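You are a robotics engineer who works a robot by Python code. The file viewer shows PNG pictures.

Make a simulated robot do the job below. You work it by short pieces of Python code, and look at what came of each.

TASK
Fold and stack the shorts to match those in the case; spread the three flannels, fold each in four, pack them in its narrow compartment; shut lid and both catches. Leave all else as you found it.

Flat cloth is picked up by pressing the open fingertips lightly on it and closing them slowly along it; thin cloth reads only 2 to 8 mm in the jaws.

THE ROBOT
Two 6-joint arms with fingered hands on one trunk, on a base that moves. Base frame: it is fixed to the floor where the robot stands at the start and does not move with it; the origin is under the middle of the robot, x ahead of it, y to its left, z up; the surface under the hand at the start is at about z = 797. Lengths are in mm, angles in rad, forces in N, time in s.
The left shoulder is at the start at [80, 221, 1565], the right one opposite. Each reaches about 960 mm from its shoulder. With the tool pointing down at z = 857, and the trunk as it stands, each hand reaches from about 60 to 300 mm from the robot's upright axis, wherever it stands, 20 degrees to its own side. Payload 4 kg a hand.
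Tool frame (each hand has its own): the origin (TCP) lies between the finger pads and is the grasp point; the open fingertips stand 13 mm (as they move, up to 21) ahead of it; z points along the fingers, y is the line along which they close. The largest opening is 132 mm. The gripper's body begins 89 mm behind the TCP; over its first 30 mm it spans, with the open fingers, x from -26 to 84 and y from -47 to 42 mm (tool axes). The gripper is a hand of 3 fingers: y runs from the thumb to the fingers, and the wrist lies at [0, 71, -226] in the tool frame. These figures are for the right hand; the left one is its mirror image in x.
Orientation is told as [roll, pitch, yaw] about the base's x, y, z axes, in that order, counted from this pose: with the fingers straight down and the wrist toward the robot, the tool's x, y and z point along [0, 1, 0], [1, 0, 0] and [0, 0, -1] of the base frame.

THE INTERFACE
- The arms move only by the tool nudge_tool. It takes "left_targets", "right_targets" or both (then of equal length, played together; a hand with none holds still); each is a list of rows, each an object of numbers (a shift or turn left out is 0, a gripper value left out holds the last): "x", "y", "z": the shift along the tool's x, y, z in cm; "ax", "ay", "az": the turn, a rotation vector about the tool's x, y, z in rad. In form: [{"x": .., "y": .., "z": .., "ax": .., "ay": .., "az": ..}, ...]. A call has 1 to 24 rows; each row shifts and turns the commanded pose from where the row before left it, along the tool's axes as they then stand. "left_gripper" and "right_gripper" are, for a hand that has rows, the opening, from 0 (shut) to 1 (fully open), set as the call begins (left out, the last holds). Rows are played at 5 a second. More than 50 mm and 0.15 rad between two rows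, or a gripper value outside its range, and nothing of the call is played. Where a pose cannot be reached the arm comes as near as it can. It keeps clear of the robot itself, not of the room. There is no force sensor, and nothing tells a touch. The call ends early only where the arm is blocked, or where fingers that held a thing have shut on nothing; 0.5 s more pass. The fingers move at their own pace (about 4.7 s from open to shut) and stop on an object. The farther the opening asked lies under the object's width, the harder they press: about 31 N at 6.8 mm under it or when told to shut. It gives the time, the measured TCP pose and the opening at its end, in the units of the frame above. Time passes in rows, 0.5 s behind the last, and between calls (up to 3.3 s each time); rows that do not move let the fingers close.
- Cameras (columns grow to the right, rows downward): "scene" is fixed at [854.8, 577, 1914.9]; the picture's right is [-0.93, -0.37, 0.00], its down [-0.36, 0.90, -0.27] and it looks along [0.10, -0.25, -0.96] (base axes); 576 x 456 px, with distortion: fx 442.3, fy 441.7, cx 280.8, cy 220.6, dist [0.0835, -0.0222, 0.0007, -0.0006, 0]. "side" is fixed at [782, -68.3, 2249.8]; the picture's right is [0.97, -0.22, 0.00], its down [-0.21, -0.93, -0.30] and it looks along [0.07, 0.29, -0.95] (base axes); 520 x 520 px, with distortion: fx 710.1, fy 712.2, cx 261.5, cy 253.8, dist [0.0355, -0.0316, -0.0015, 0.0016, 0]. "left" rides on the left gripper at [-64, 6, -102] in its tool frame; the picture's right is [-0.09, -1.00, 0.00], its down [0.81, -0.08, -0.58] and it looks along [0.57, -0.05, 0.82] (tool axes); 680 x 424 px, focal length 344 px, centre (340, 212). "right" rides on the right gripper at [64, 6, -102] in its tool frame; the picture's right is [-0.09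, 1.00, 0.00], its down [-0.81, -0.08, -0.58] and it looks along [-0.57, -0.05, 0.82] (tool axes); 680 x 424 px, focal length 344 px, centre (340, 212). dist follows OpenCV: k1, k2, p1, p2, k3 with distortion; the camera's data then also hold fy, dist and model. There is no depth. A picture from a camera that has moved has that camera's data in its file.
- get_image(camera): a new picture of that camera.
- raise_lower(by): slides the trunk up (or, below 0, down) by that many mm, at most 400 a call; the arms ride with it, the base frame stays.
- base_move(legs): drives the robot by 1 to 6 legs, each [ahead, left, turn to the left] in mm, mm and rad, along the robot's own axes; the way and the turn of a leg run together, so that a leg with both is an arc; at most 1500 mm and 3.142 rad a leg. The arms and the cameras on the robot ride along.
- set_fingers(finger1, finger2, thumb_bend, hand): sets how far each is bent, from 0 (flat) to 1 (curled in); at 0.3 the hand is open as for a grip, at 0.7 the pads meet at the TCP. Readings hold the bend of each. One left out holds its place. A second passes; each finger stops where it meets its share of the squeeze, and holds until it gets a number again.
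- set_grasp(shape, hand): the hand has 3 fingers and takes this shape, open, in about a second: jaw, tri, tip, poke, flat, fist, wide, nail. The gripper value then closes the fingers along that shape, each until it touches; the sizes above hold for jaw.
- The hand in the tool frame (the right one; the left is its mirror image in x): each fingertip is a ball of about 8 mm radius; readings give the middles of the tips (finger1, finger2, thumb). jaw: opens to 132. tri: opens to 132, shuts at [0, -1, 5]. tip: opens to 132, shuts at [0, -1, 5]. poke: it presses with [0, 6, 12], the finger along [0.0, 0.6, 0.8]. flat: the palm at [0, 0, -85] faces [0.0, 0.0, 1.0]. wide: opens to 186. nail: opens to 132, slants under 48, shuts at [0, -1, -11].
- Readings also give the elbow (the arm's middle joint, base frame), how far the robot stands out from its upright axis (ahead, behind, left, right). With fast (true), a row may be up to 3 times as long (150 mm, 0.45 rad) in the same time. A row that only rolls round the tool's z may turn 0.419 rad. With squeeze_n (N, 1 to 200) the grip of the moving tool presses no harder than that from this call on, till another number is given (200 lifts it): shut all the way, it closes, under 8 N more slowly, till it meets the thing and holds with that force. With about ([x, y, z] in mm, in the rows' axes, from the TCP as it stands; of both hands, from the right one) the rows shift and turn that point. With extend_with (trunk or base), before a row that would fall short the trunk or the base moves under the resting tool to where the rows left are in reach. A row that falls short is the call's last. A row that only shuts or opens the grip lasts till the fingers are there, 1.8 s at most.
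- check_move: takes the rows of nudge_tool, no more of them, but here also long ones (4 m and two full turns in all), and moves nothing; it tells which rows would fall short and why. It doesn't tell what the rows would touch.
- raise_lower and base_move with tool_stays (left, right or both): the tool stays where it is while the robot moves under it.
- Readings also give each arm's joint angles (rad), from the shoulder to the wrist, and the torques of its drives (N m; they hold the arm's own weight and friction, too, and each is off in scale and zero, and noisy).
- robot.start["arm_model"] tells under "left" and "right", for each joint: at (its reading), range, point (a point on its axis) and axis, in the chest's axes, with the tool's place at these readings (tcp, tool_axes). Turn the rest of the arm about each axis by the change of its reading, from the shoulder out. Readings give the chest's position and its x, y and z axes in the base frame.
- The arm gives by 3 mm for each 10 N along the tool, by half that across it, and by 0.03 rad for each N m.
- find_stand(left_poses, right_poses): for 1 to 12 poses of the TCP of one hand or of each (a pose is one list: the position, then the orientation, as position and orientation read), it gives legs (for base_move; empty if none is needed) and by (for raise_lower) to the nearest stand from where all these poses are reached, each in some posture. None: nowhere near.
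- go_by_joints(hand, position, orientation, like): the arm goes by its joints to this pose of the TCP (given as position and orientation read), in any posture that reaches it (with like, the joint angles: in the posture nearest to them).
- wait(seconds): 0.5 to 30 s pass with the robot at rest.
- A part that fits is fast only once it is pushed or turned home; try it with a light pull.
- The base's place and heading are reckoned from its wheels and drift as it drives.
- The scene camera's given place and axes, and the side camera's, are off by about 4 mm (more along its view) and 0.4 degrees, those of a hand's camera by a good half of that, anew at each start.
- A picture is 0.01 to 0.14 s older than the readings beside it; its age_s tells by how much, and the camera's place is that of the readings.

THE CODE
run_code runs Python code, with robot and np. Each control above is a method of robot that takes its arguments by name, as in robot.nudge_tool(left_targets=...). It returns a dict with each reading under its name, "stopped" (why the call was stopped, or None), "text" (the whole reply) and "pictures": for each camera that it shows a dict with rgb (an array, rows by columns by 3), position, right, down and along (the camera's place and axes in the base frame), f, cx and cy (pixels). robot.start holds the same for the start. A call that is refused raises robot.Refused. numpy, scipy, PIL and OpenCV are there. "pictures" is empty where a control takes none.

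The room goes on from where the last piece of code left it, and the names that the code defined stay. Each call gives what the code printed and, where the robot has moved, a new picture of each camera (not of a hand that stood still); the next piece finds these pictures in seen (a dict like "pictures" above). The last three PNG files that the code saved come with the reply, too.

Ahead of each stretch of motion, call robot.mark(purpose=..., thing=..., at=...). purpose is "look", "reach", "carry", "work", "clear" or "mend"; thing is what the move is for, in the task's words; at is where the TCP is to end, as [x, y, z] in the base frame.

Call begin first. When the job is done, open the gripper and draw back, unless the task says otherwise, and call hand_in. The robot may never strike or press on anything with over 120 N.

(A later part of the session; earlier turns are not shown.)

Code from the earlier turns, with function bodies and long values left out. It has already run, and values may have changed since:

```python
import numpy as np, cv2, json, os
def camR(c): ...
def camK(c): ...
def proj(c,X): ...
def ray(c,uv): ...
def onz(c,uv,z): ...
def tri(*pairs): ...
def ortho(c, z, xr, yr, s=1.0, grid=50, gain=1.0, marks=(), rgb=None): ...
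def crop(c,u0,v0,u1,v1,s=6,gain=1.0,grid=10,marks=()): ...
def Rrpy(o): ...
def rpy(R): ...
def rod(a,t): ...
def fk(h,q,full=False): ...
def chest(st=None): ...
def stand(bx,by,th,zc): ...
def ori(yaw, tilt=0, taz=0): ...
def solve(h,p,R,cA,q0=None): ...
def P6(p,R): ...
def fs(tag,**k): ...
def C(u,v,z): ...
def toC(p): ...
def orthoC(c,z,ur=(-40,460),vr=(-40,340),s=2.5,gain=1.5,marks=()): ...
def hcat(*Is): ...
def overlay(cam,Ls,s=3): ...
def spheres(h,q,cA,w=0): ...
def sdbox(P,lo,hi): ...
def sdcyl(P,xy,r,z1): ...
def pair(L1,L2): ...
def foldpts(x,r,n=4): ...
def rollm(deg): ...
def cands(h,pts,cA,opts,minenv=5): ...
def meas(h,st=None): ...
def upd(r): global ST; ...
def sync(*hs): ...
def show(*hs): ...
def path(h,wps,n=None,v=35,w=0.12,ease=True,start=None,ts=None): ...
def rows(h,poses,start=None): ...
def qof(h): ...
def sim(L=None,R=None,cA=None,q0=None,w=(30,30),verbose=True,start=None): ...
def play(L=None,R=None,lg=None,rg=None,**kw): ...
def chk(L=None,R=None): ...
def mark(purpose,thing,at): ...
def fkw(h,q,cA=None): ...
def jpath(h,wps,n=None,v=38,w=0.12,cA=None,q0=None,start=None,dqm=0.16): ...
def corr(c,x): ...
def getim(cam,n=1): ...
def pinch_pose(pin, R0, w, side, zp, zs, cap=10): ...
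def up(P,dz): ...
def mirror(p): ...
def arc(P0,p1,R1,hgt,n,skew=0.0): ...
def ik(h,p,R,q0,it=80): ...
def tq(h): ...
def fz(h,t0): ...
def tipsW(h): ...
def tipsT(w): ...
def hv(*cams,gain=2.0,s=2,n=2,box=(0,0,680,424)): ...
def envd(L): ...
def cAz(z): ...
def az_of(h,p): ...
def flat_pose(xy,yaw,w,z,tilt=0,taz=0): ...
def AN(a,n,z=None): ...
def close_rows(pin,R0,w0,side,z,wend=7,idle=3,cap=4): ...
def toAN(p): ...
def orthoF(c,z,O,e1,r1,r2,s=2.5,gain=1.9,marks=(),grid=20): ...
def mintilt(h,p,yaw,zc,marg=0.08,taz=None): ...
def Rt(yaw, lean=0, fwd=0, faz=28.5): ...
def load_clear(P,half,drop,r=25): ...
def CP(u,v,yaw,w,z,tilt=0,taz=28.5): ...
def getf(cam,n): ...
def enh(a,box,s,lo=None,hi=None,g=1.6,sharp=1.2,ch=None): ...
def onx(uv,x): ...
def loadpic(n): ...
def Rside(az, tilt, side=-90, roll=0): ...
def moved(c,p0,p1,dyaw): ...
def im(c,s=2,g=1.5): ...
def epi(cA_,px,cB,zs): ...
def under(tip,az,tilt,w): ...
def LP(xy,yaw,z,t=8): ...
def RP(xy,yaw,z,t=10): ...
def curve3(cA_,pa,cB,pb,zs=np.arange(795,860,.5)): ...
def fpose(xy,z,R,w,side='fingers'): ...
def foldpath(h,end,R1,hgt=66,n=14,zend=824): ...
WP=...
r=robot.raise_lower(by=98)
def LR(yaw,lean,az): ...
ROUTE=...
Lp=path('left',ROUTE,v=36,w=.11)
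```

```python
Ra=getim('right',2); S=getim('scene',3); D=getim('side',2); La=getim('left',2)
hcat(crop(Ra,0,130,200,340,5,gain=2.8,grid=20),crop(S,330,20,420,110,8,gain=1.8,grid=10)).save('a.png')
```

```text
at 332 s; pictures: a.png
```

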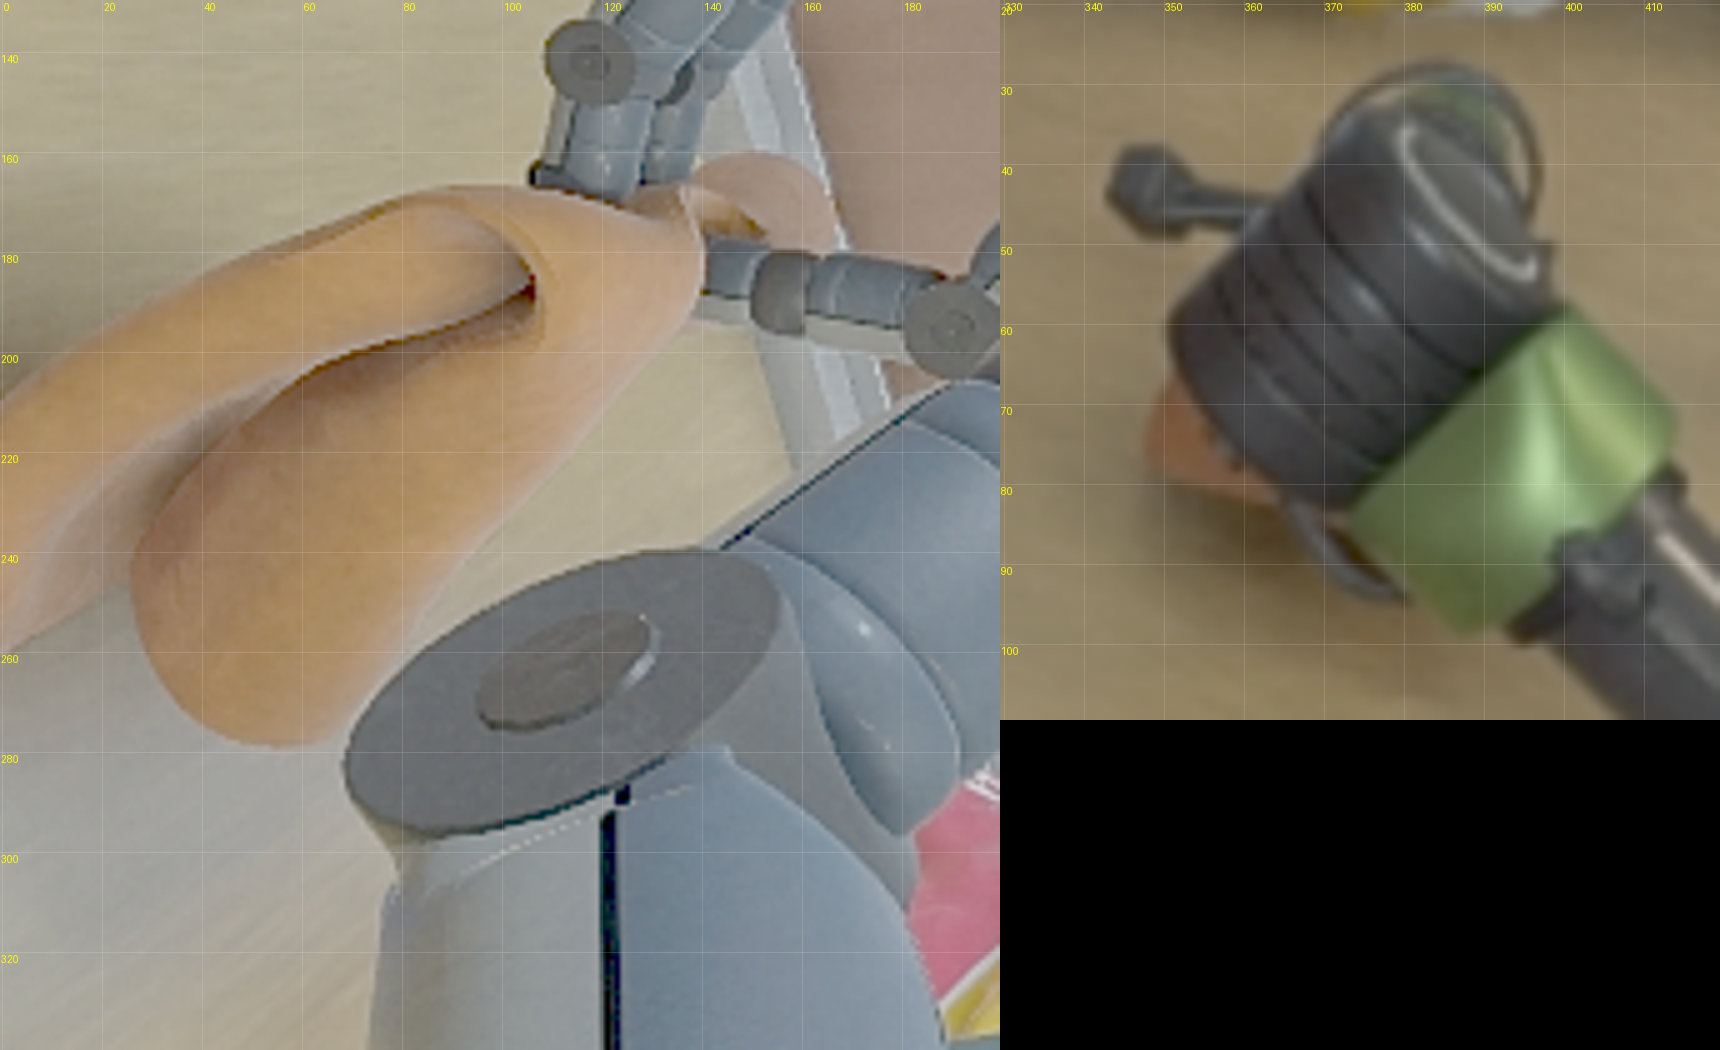

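```python
def onx(c,px,x):
    o=np.array(c['position']); d=np.array(onz(c,px,0.))[:2]; P=np.r_[d,0.]; t=(x-o[0])/(P[0]-o[0]); return o+t*(P-o)
for px in [(26,240),(45,275),(65,277),(0,210),(0,258),(85,168),(106,186),(139,185)]:
    print(px,[onx(Ra,px,x).round() for x in (825,840,885)])
```

```text
(26, 240) [array([ 825., -175.,  850.]), array([ 840., -177.,  839.]), array([ 885., -184.,  804.])]
(45, 275) [array([ 825., -206.,  854.]), array([ 840., -210.,  843.]), array([ 885., -222.,  809.])]
(65, 277) [array([ 825., -210.,  869.]), array([ 840., -215.,  858.]), array([ 885., -227.,  826.])]
(0, 210) [array([ 825., -148.,  840.]), array([ 840., -149.,  828.]), array([ 885., -152.,  792.])]
(0, 258) [array([ 825., -186.,  827.]), array([ 840., -188.,  814.]), array([ 885., -197.,  776.])]
(85, 168) [array([ 825., -126.,  909.]), array([ 840., -126.,  901.]), array([ 885., -126.,  875.])]
(106, 186) [array([ 825., -142.,  921.]), array([ 840., -143.,  913.]), array([ 885., -145.,  889.])]
(139, 185) [array([ 825., -146.,  945.]), array([ 840., -146.,  938.]), array([ 885., -149.,  918.])]
at 332 s; pictures: none, as the robot has not moved
```

```python
Lp=path('left',[((880,-95,990),Rt(92,4,6,-20))],n=6)
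q,rep,pm=sim(Lp,None,w=(10,44))
r=play(Lp+[Lp[-1]]*2,None); show('left')
Ra=getim('right',2); La=getim('left',1)
hcat(crop(Ra,20,40,260,280,4,gain=2.8,grid=20),crop(La,250,0,520,350,3,gain=2,grid=20)).save('a.png')
```

```text
left n 6 {'err': 0.0, 'marg': 0.231, 'env': (146, 'bottle', 0), 'dq': 0.062, 'step': 20.449, 'rot': 0.037, 'sing': 1.625} q [ 0.24  0.59  1.63  0.76 -1.78  2.15]
arm gap (132, 0)
left [880.1 -95.6 990.7] err [ 0.1 -0.6  0.7] [ 0.001 -0.     0.   ] w 6.5 tips [[-11.8, 4.0, 4.8], [12.2, 3.5, 4.8], [0.0, -17.0, 2.5]] q [0.234, 0.593, 0.0, 1.637, 0.757, -1.778, 2.157] tq [0.26, 19.48, -0.99, 8.14, 0.86, 0.53, -0.12]
t 333.6 stopped None chest [164.2, -25.4, 1318.6] base [159.4, -23.3, -0.486]
at 334 s; pictures: scene, left, side, a.png
```

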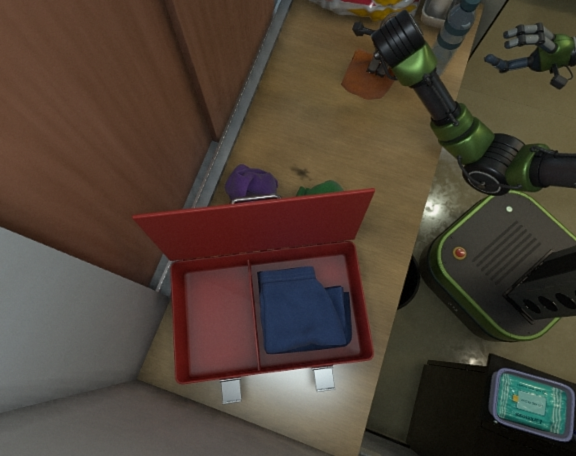

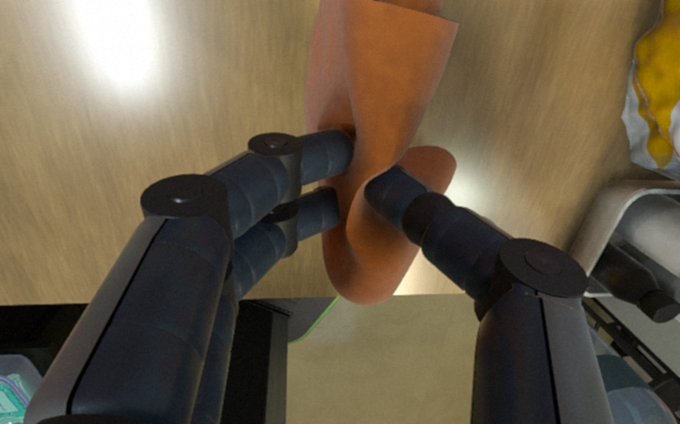

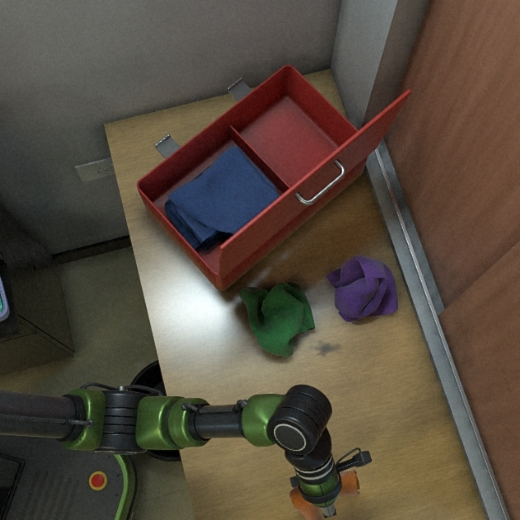

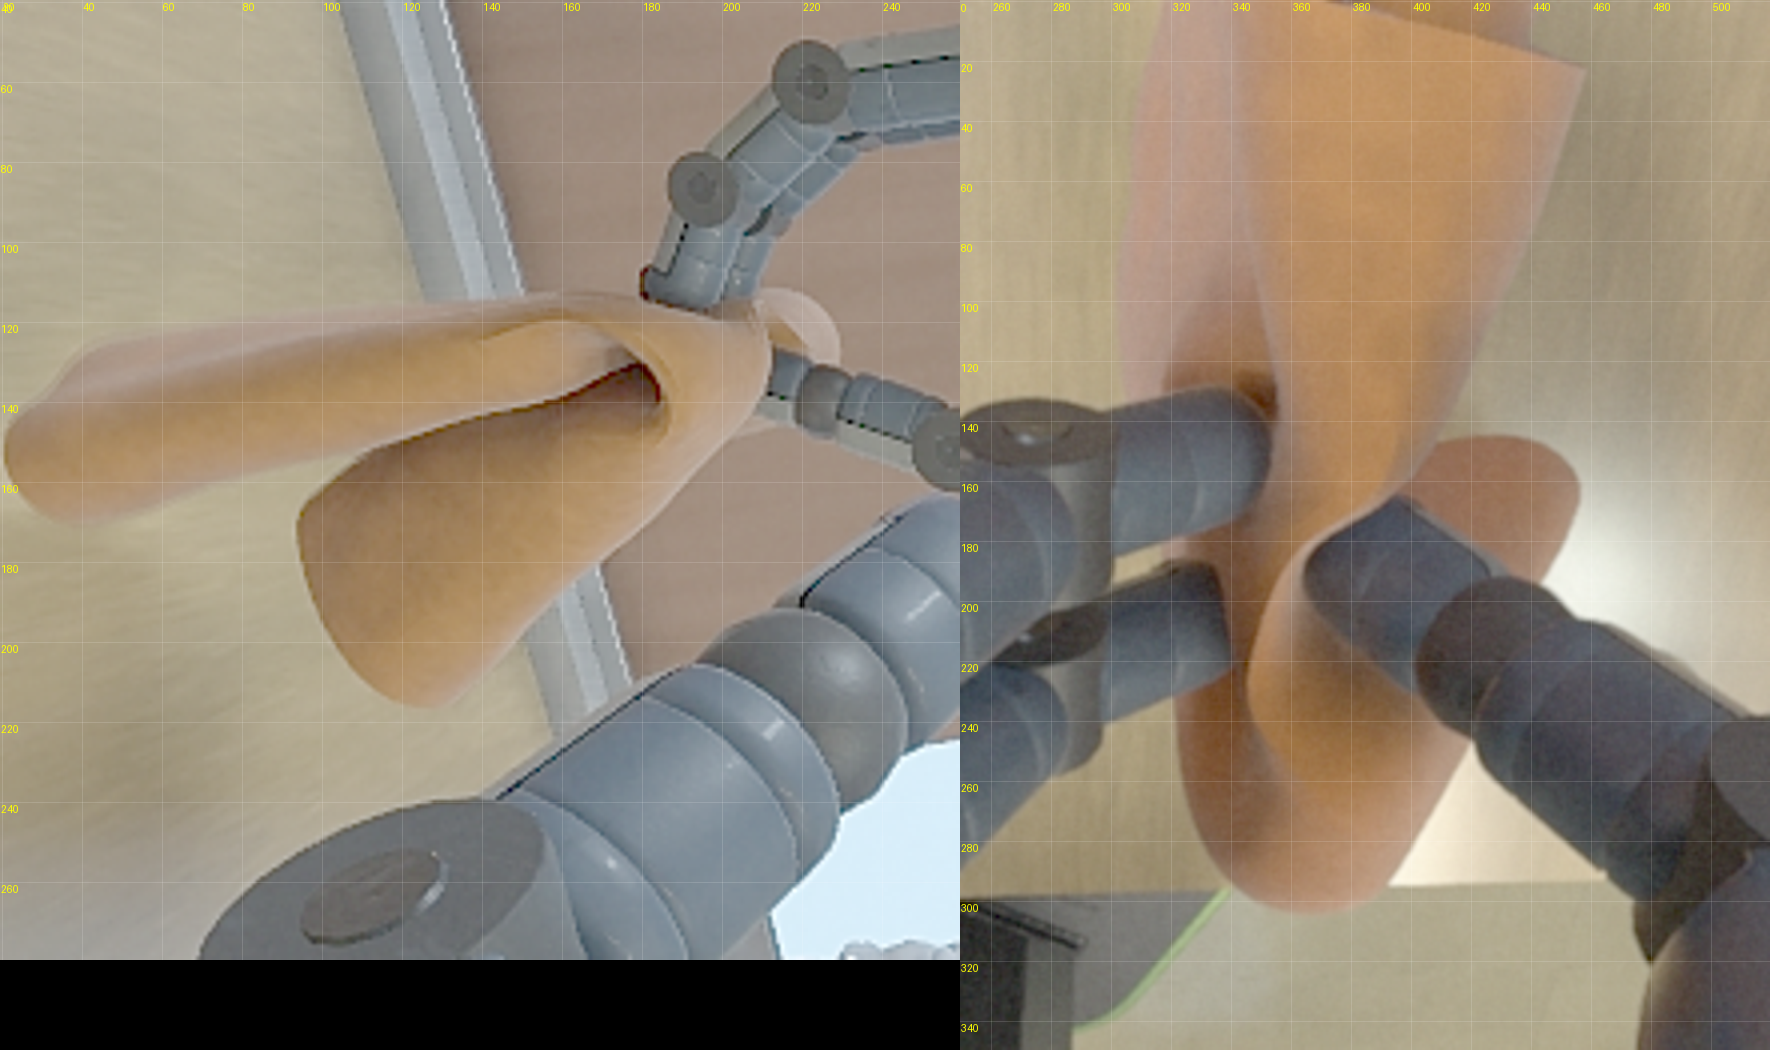

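```python
for px in [(21,152),(40,169),(94,170),(125,216),(186,140),(212,130)]:
    print(px,[onx(Ra,px,x).round() for x in (825,840,885)])
```

```text
(21, 152) [array([ 825., -108.,  869.]), array([ 840., -107.,  858.]), array([ 885., -104.,  826.])]
(40, 169) [array([ 825., -122.,  878.]), array([ 840., -122.,  868.]), array([ 885., -121.,  837.])]
(94, 170) [array([ 825., -129.,  916.]), array([ 840., -129.,  907.]), array([ 885., -129.,  883.])]
(125, 216) [array([ 825., -169.,  928.]), array([ 840., -171.,  921.]), array([ 885., -177.,  898.])]
(186, 140) [array([ 825., -117.,  989.]), array([ 840., -116.,  985.]), array([ 885., -114.,  972.])]
(212, 130) [array([ 825., -112., 1011.]), array([ 840., -111., 1008.]), array([ 885., -109.,  998.])]
at 334 s; pictures: none, as the robot has not moved
```

```python
Lp=path('left',[((880,10,965),Rt(92,-6,4,-15)),((880,8,935),Rt(92,-8,3,-15)),((880,-55,903),Rt(92,-3,2,-15)),((880,-58,875),Rt(92,6,1,-15)),((880,-45,826),Rt(92,2,0,-15))],n=20,ts=[6,8.5,13,16,20])
q,rep,pm=sim(Lp,None,w=(10,44))
if rep['left']['err']<1e-3 and pm[0]>10:
    mark('mend','orange flannel: uneven second fold',Lp[-1][0])
    r=play(Lp,None); show('left')
    S=getim('scene',2); D=getim('side',2)
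    hcat(ortho(S,803,(760,1020),(-200,170),s=2,gain=1.5),ortho(D,803,(760,1020),(-200,170),s=2,gain=1.5)).save('a.png')
    hv('left','right',s=1,gain=2.0,n=1).save('b.png')
```

```text
left n 20 {'err': 0.0, 'marg': 0.063, 'env': (107, 'table', 19), 'dq': 0.056, 'step': 26.393, 'rot': 0.056, 'sing': 1.612} q [ 0.31  0.49  1.33  0.71 -1.61  1.89]
arm gap (138, 0)
left [880.6 -46.5 830.1] err [ 0.6 -1.5  4.1] [-0.003 -0.01   0.001] w 6.8 tips [[-11.8, 4.0, 4.8], [12.2, 3.5, 4.8], [0.0, -17.0, 2.5]] q [0.304, 0.483, 0.0, 1.344, 0.714, -1.609, 1.894] tq [-0.07, 14.08, -0.87, 5.88, -0.06, 0.05, -0.04]
t 338.7 stopped None chest [163.1, -25.3, 1318.7] base [159.4, -23.3, -0.486]
at 339 s; pictures: scene, left, side, a.png, b.png
```

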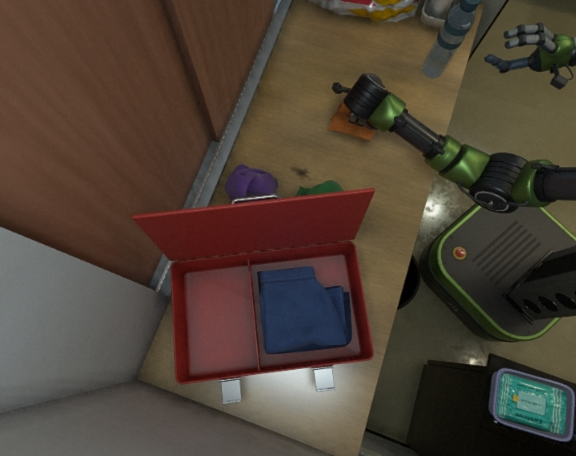

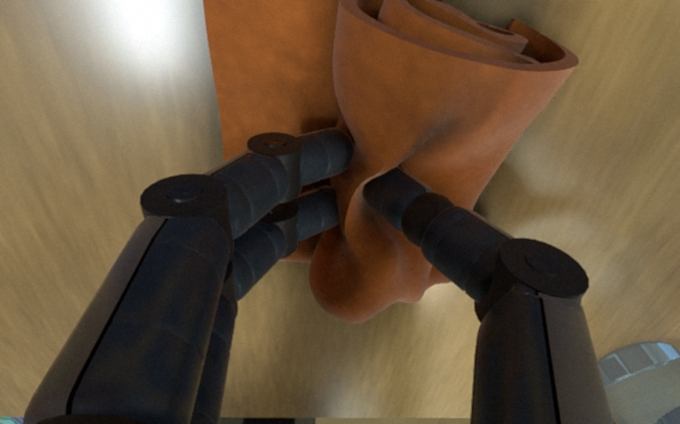

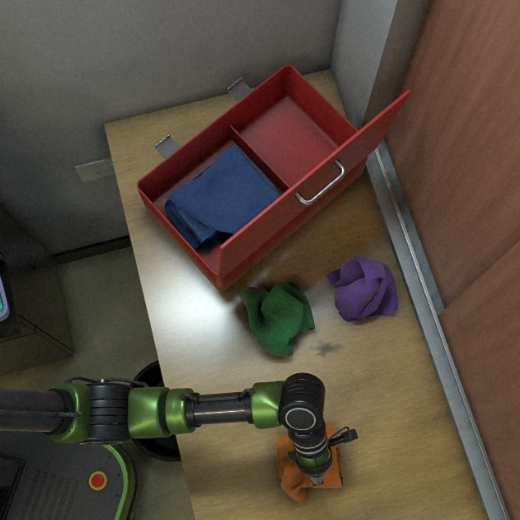

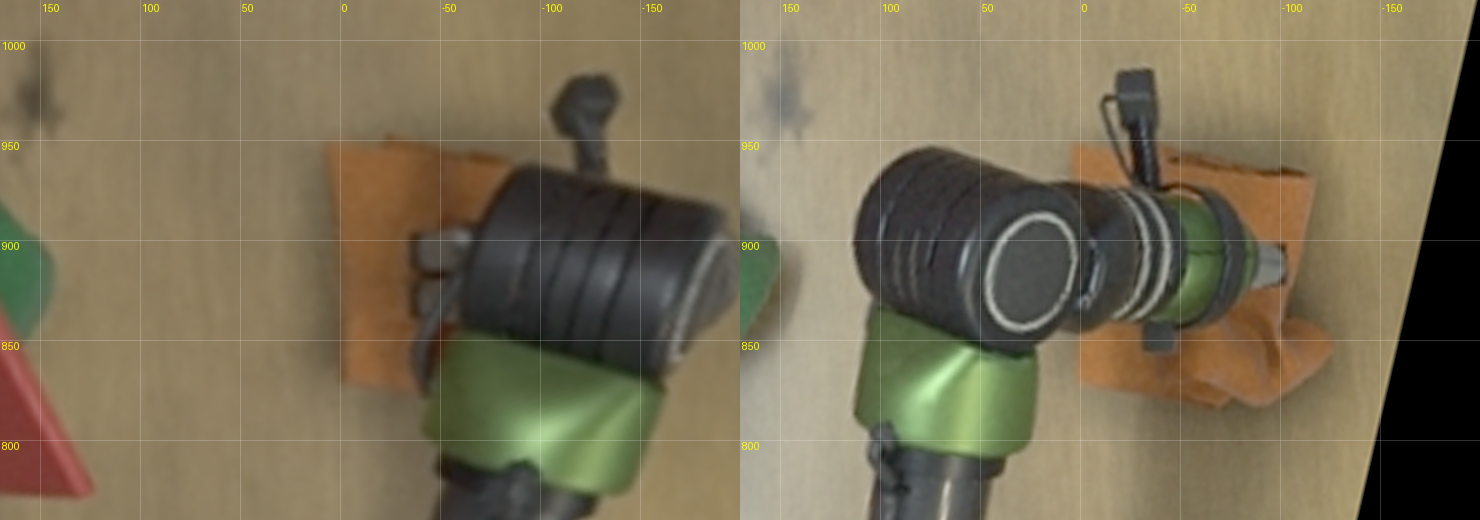

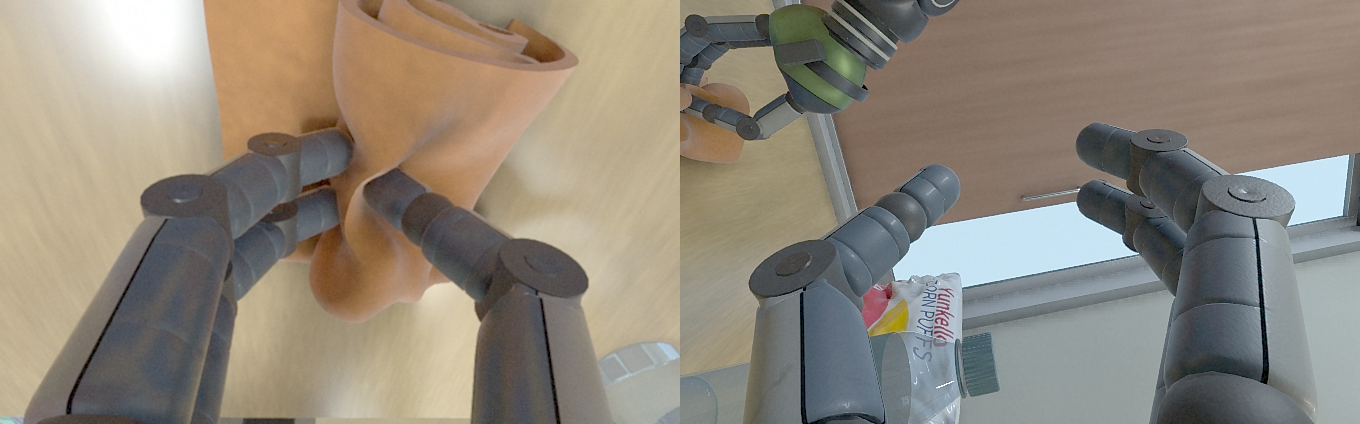

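```python
Lp=path('left',[((880,-50,900),Rt(92,6,3,-15)),((875,-60,990),Rt(95,16,6,-20))],n=9)
q,rep,pm=sim(Lp,None,w=(10,44))
mark('carry','orange flannel',C(303,130,850))
r=play(Lp+[Lp[-1]]*2,None); show('left')
Ra=getim('right',2); La=getim('left',1)
hcat(crop(Ra,0,10,260,260,4,gain=2.8,grid=20),crop(La,250,0,550,350,3,gain=2,grid=20)).save('a.png')
```

```text
left n 9 {'err': 0.0, 'marg': 0.294, 'env': (116, 'table', 0), 'dq': 0.057, 'step': 22.763, 'rot': 0.053, 'sing': 1.623} q [ 0.38  0.5   1.7   0.99 -1.71  2.13]
arm gap (157, 0)
left [874.5 -60.1 990.6] err [-0.5 -0.1  0.6] [-0.001 -0.005  0.001] w 6.8 tips [[-12.0, 2.9, 5.5], [12.2, 3.5, 4.8], [0.4, -18.5, 3.1]] q [0.377, 0.497, 0.0, 1.719, 0.984, -1.705, 2.131] tq [0.15, 17.48, -0.9, 8.32, 0.94, 0.8, -0.05]
t 341.1 stopped None chest [164.1, -25.1, 1318.6] base [159.4, -23.3, -0.486]
at 342 s; pictures: scene, left, side, a.png
```

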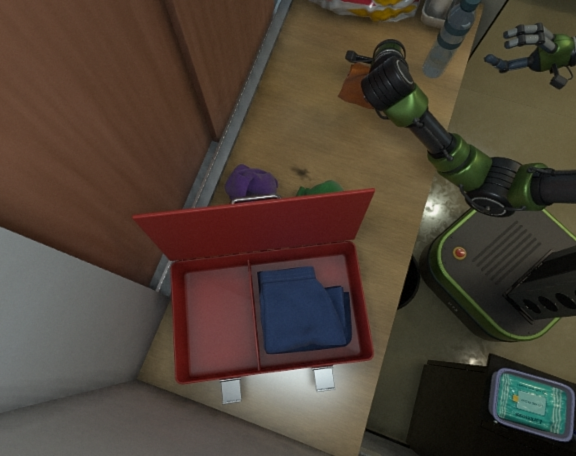

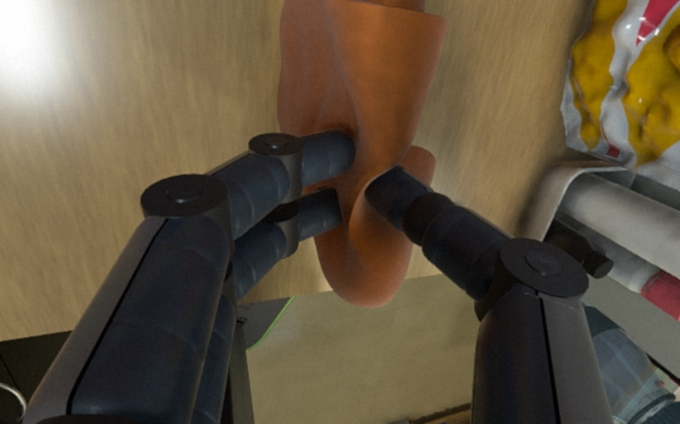

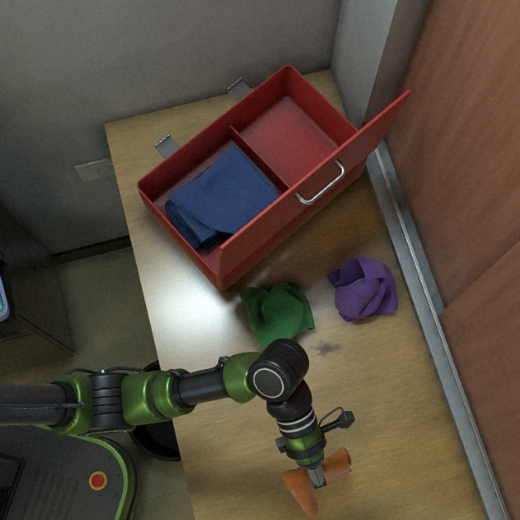

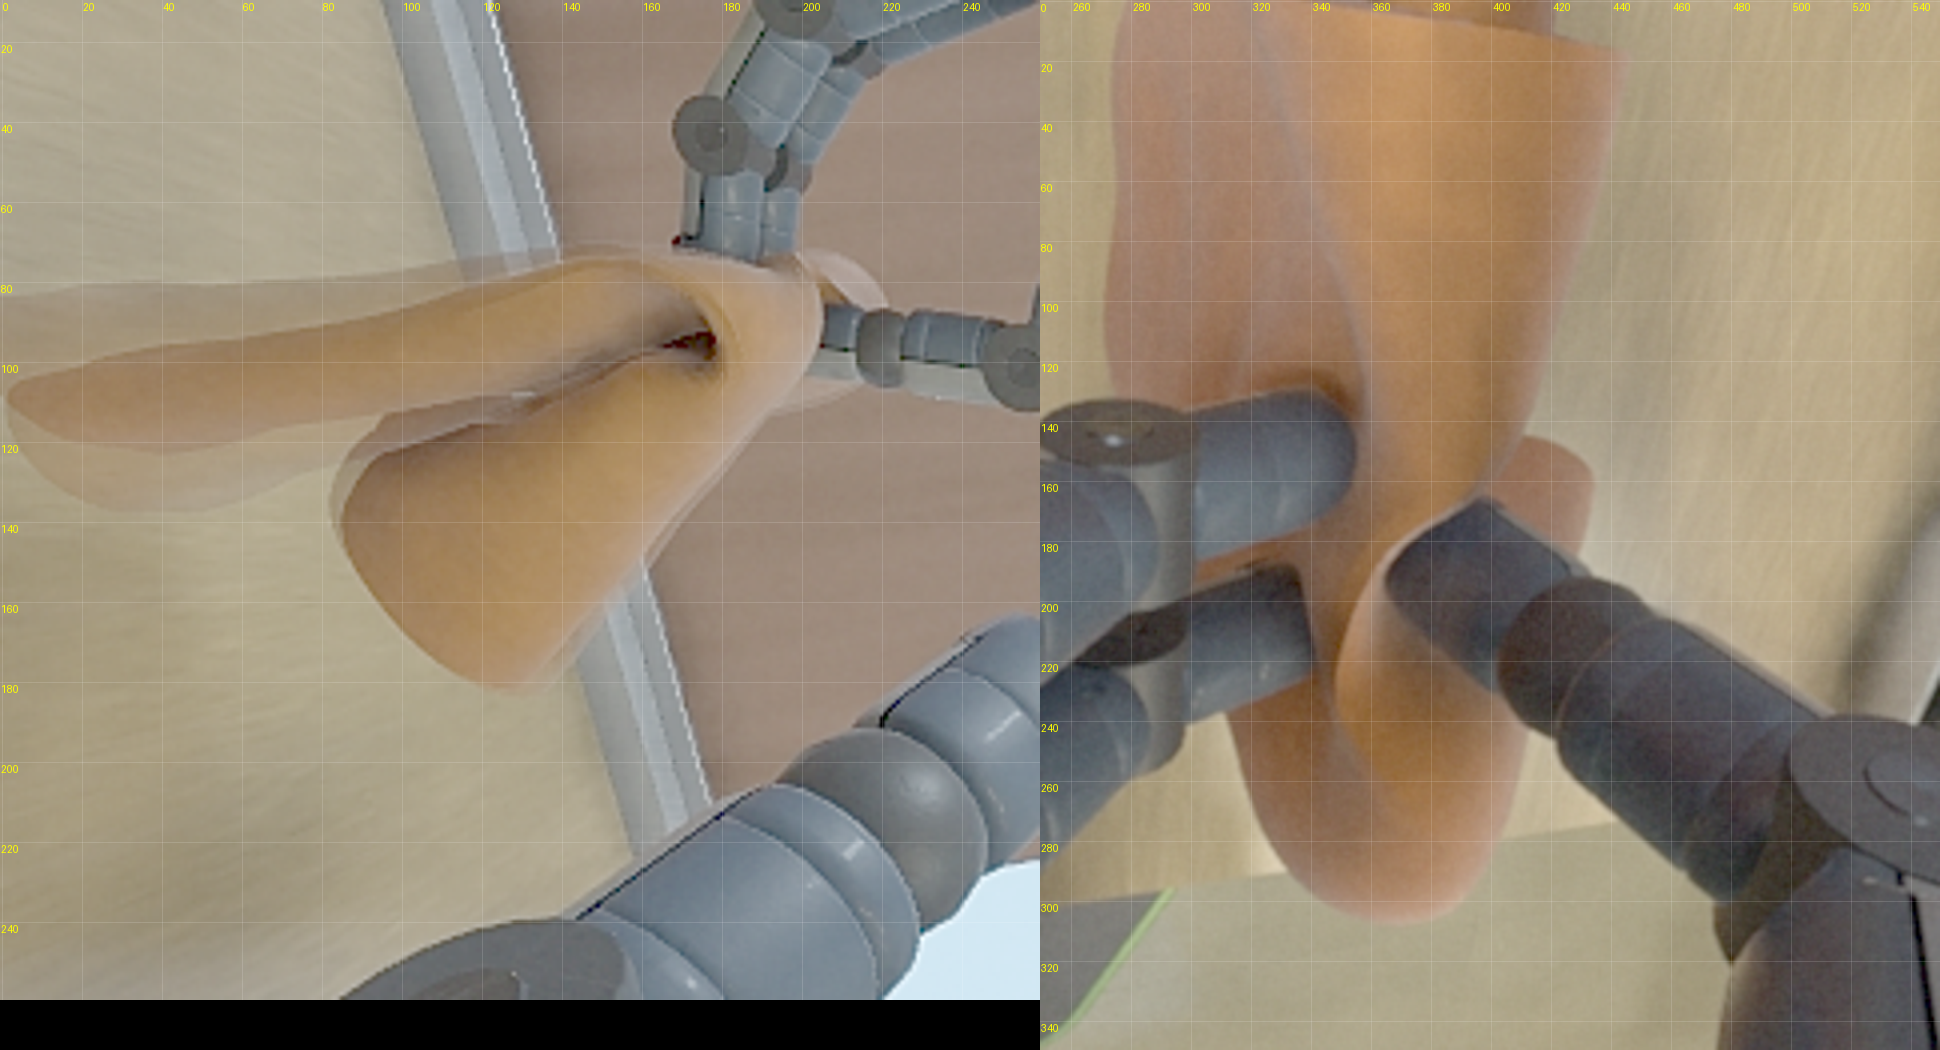

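```python
ROUTE=[((835,50,1000),LR(132,16,-20)),(C(-88,-60,1010),LR(168,20,10)),(C(-78,20,1030),LR(180,20,22)),(C(-55,95,1072),LR(189,18,30)),(C(0,130,1087),LR(194,15,32)),(C(150,130,1062),LR(197,15,30)),(C(280,130,1030),LR(198,22,28.5)),(C(335,130,982),LR(198,29,28.5))]
Lp=path('left',ROUTE,v=34,w=.11)
q,rep,pm=sim(Lp,None,w=(10,44)); print(load_clear(Lp,64,148,15))
if rep['left']['err']<1e-3 and rep['left']['env'][0]>25 and rep['left']['step']<48:
    r=play(Lp+[Lp[-1]]*2,None); show('left')
    S=getim('scene',2); D=getim('side',2)
    hcat(crop(S,150,230,330,410,5,gain=1.6,grid=0),crop(D,200,40,380,220,5,gain=1.6,grid=0)).save('a.png')
    hv('left',s=2,gain=1.8,n=1).save('b.png')
```

```text
left n 32 {'err': 0.0, 'marg': 0.021, 'env': (52, 'lid', 14), 'dq': 0.154, 'step': 36.178, 'rot': 0.107, 'sing': 0.662} q [ 1.12  0.86  0.95  0.4  -0.66  2.63]
arm gap (171, 0)
(14, 'wall_near', 20)
left [1016.4  586.7  982.7] err [-0.8  0.   0.7] [-0.003 -0.005  0.001] w 6.1 tips [[-11.7, 4.3, 5.2], [12.2, 3.5, 4.8], [-0.4, -13.3, 1.7]] q [1.121, 0.85, 0.0, 0.972, 0.401, -0.67, 2.634] tq [-0.09, 23.55, -0.72, 9.81, 0.61, 1.22, -0.03]
t 349.5 stopped None chest [164.2, -23.4, 1318.6] base [159.3, -23.3, -0.486]
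at 351 s; pictures: scene, left, side, a.png, b.png
```

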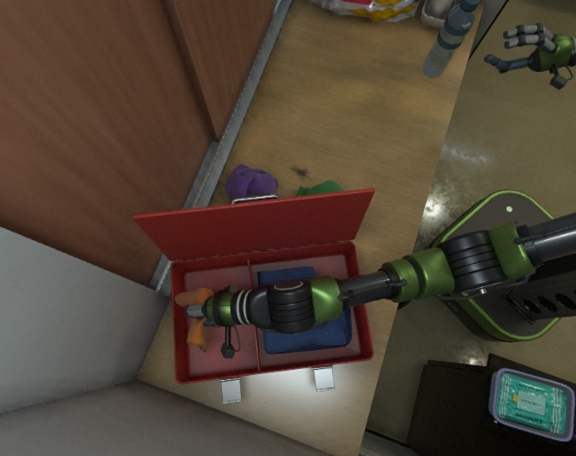

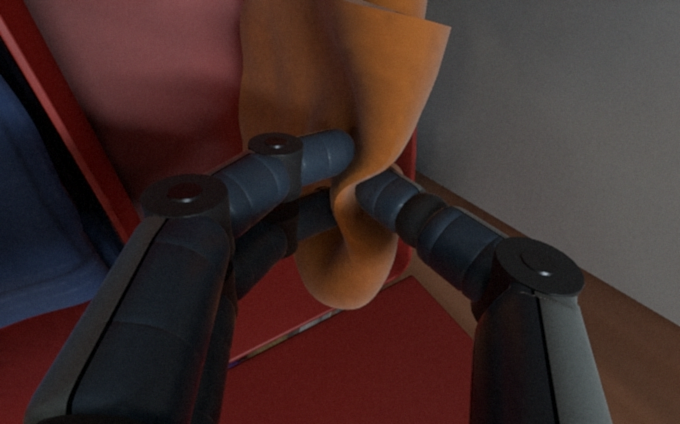

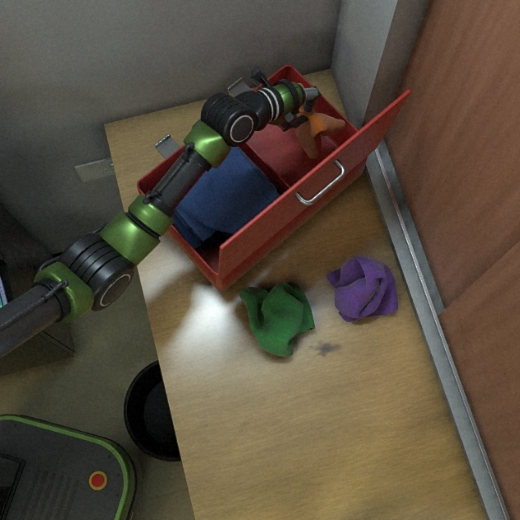

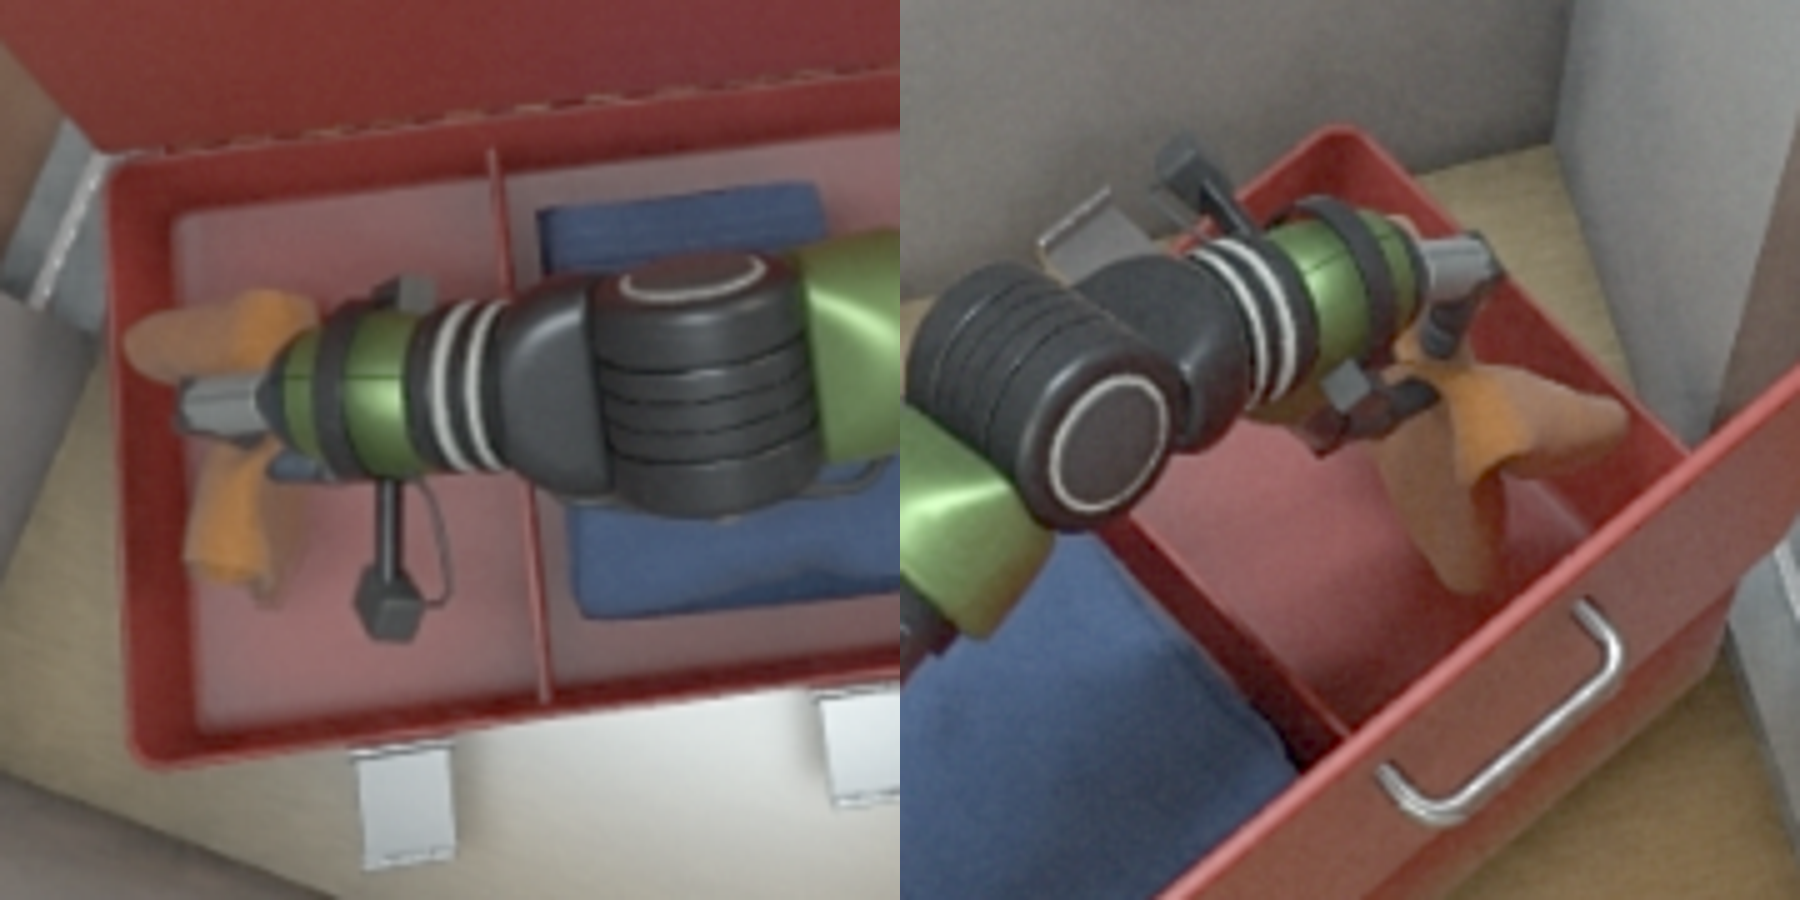

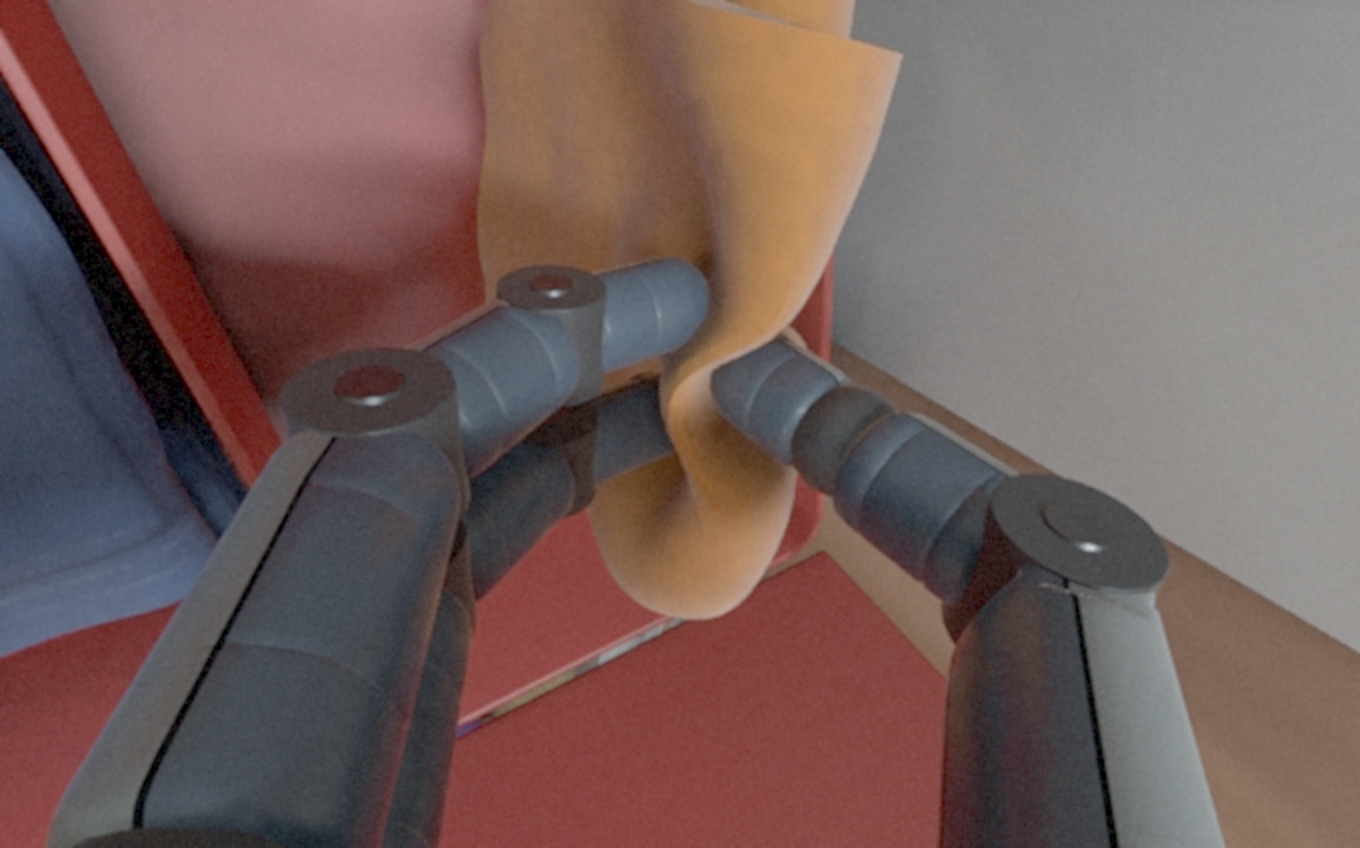

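```python
S=getim('scene',1); D=getim('side',1); La=getim('left',1)
P,_=tri((S,(175.5,298)),(D,(345,123))); print('short near',toC(P),_)
for z in (825,835,845,855):
    print(z,'long near',np.round(toC(np.r_[onz(D,(314,158),z)[:2],z])),'long far',np.round(toC(np.r_[onz(S,(204,350),z)[:2],z])),'left cam edge',np.round(toC(np.r_[onz(La,(241,100),z)[:2],z])))
```

```text
short near [415.03781093  77.18743413 913.7       ] [1.2, 1.2]
825 long near [347.  88. 825.] long far [374. 195. 825.] left cam edge [341. 126. 825.]
835 long near [343.  85. 835.] long far [372. 196. 835.] left cam edge [339. 129. 835.]
845 long near [340.  82. 845.] long far [370. 196. 845.] left cam edge [337. 132. 845.]
855 long near [336.  79. 855.] long far [369. 196. 855.] left cam edge [335. 135. 855.]
at 351 s; pictures: none, as the robot has not moved
```

```python
Y=199
Lp=path('left',[(C(348,130,962),LR(Y,32,28.5)),(C(385,130,955),LR(Y,40,28.5)),(C(376,130,936),LR(Y,39,28.5)),(C(348,130,890),LR(Y,28,28.5)),(C(318,130,838),LR(Y,13,28.5))],n=18)
q,rep,pm=sim(Lp,None,w=(8,44))
if rep['left']['err']<1e-3 and rep['left']['env'][0]>3:
    mark('carry','orange flannel',Lp[-1][0])
    r=play(Lp,None); show('left')
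    S=getim('scene',2); D=getim('side',2)
    hcat(crop(S,160,245,300,395,6,gain=1.6,grid=0),crop(D,225,50,375,200,6,gain=1.6,grid=0)).save('a.png')
    hv('left',s=2,gain=1.8,n=1).save('b.png')
```

```text
left n 18 {'err': 0.486, 'marg': 0.125, 'env': (-2, 'div', 17), 'dq': 0.32, 'step': 15.71, 'rot': 0.046, 'sing': 0.267, 'first_bad': 13.0} q [ 1.11  1.11  0.16  0.44 -0.4   2.53]
arm gap (309, 0)
at 351 s; pictures: none, as the robot has not moved
```

```python
for zc in (1318,1290,1260,1220,1180):
    cA=cAz(zc); out=[]
    for (u,v,z) in ((385,130,955),(376,130,936),(348,130,890),(330,130,860),(318,130,835)):
        for lean in range(0,50,2):
            qq,e,m=solve('left',C(u,v,z),LR(Y,lean,28.5),cA,qof('left'))
            if e<1e-3 and m>.03 and qq[2]>.3:
                ev=envd(spheres('left',qq,cA,8)); out.append((lean,round(ev[0]),ev[1])); break
        else: out.append(None)
    print(zc,out)
```

```text
1318 [(34, 27, 'wall_far'), (32, 17, 'wall_far'), (26, 39, 'wall_far'), (22, 18, 'div'), (22, -1, 'div')]
1290 [(30, 26, 'wall_far'), (28, 16, 'wall_far'), (22, 37, 'wall_far'), (18, 22, 'div'), (16, 3, 'div')]
1260 [(26, 25, 'wall_far'), (24, 16, 'wall_far'), (18, 33, 'wall_far'), (14, 26, 'div'), (14, 4, 'div')]
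1220 [(24, 25, 'wall_far'), (22, 16, 'wall_far'), (16, 31, 'wall_far'), (12, 28, 'div'), (10, 7, 'div')]
1180 [(24, 25, 'wall_far'), (20, 15, 'wall_far'), (14, 29, 'wall_far'), (10, 30, 'div'), (8, 9, 'div')]
at 351 s; pictures: none, as the robot has not moved
```

```python
Lp=path('left',[(C(348,130,962),LR(Y,31,28.5)),(C(385,130,955),LR(Y,37,28.5)),(C(376,130,936),LR(Y,36,28.5)),(C(348,130,890),LR(Y,29,28.5)),(C(322,130,840),LR(Y,24,28.5))],n=18)
q,rep,pm=sim(Lp,None,w=(8,44))
if rep['left']['err']<1e-3 and rep['left']['env'][0]>1:
    mark('carry','orange flannel',Lp[-1][0])
    r=play(Lp,None); show('left')
    S=getim('scene',2); D=getim('side',2)
    hcat(crop(S,160,245,300,395,6,gain=1.6,grid=0),crop(D,225,50,375,200,6,gain=1.6,grid=0)).save('a.png')
    hv('left',s=2,gain=1.8,n=1).save('b.png')
```

```text
left n 18 {'err': 0.0, 'marg': 0.38, 'env': (3, 'div', 17), 'dq': 0.203, 'step': 14.837, 'rot': 0.033, 'sing': 0.287} q [ 1.12  0.93  0.43  0.71 -0.34  2.27]
arm gap (309, 0)
left [1005.8  580.9  840.6] err [0.1 0.4 0.6] [-0.003 -0.006 -0.001] w 6.1 tips [[-11.7, 4.3, 5.2], [12.2, 3.5, 4.8], [-0.4, -13.3, 1.7]] q [1.119, 0.923, 0.0, 0.452, 0.721, -0.353, 2.269] tq [0.37, 22.85, -0.86, 8.24, 0.57, 0.64, -0.07]
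t 354.6 stopped None chest [163.9, -23.6, 1318.6] base [159.4, -23.3, -0.486]
at 355 s; pictures: scene, left, side, a.png, b.png
```

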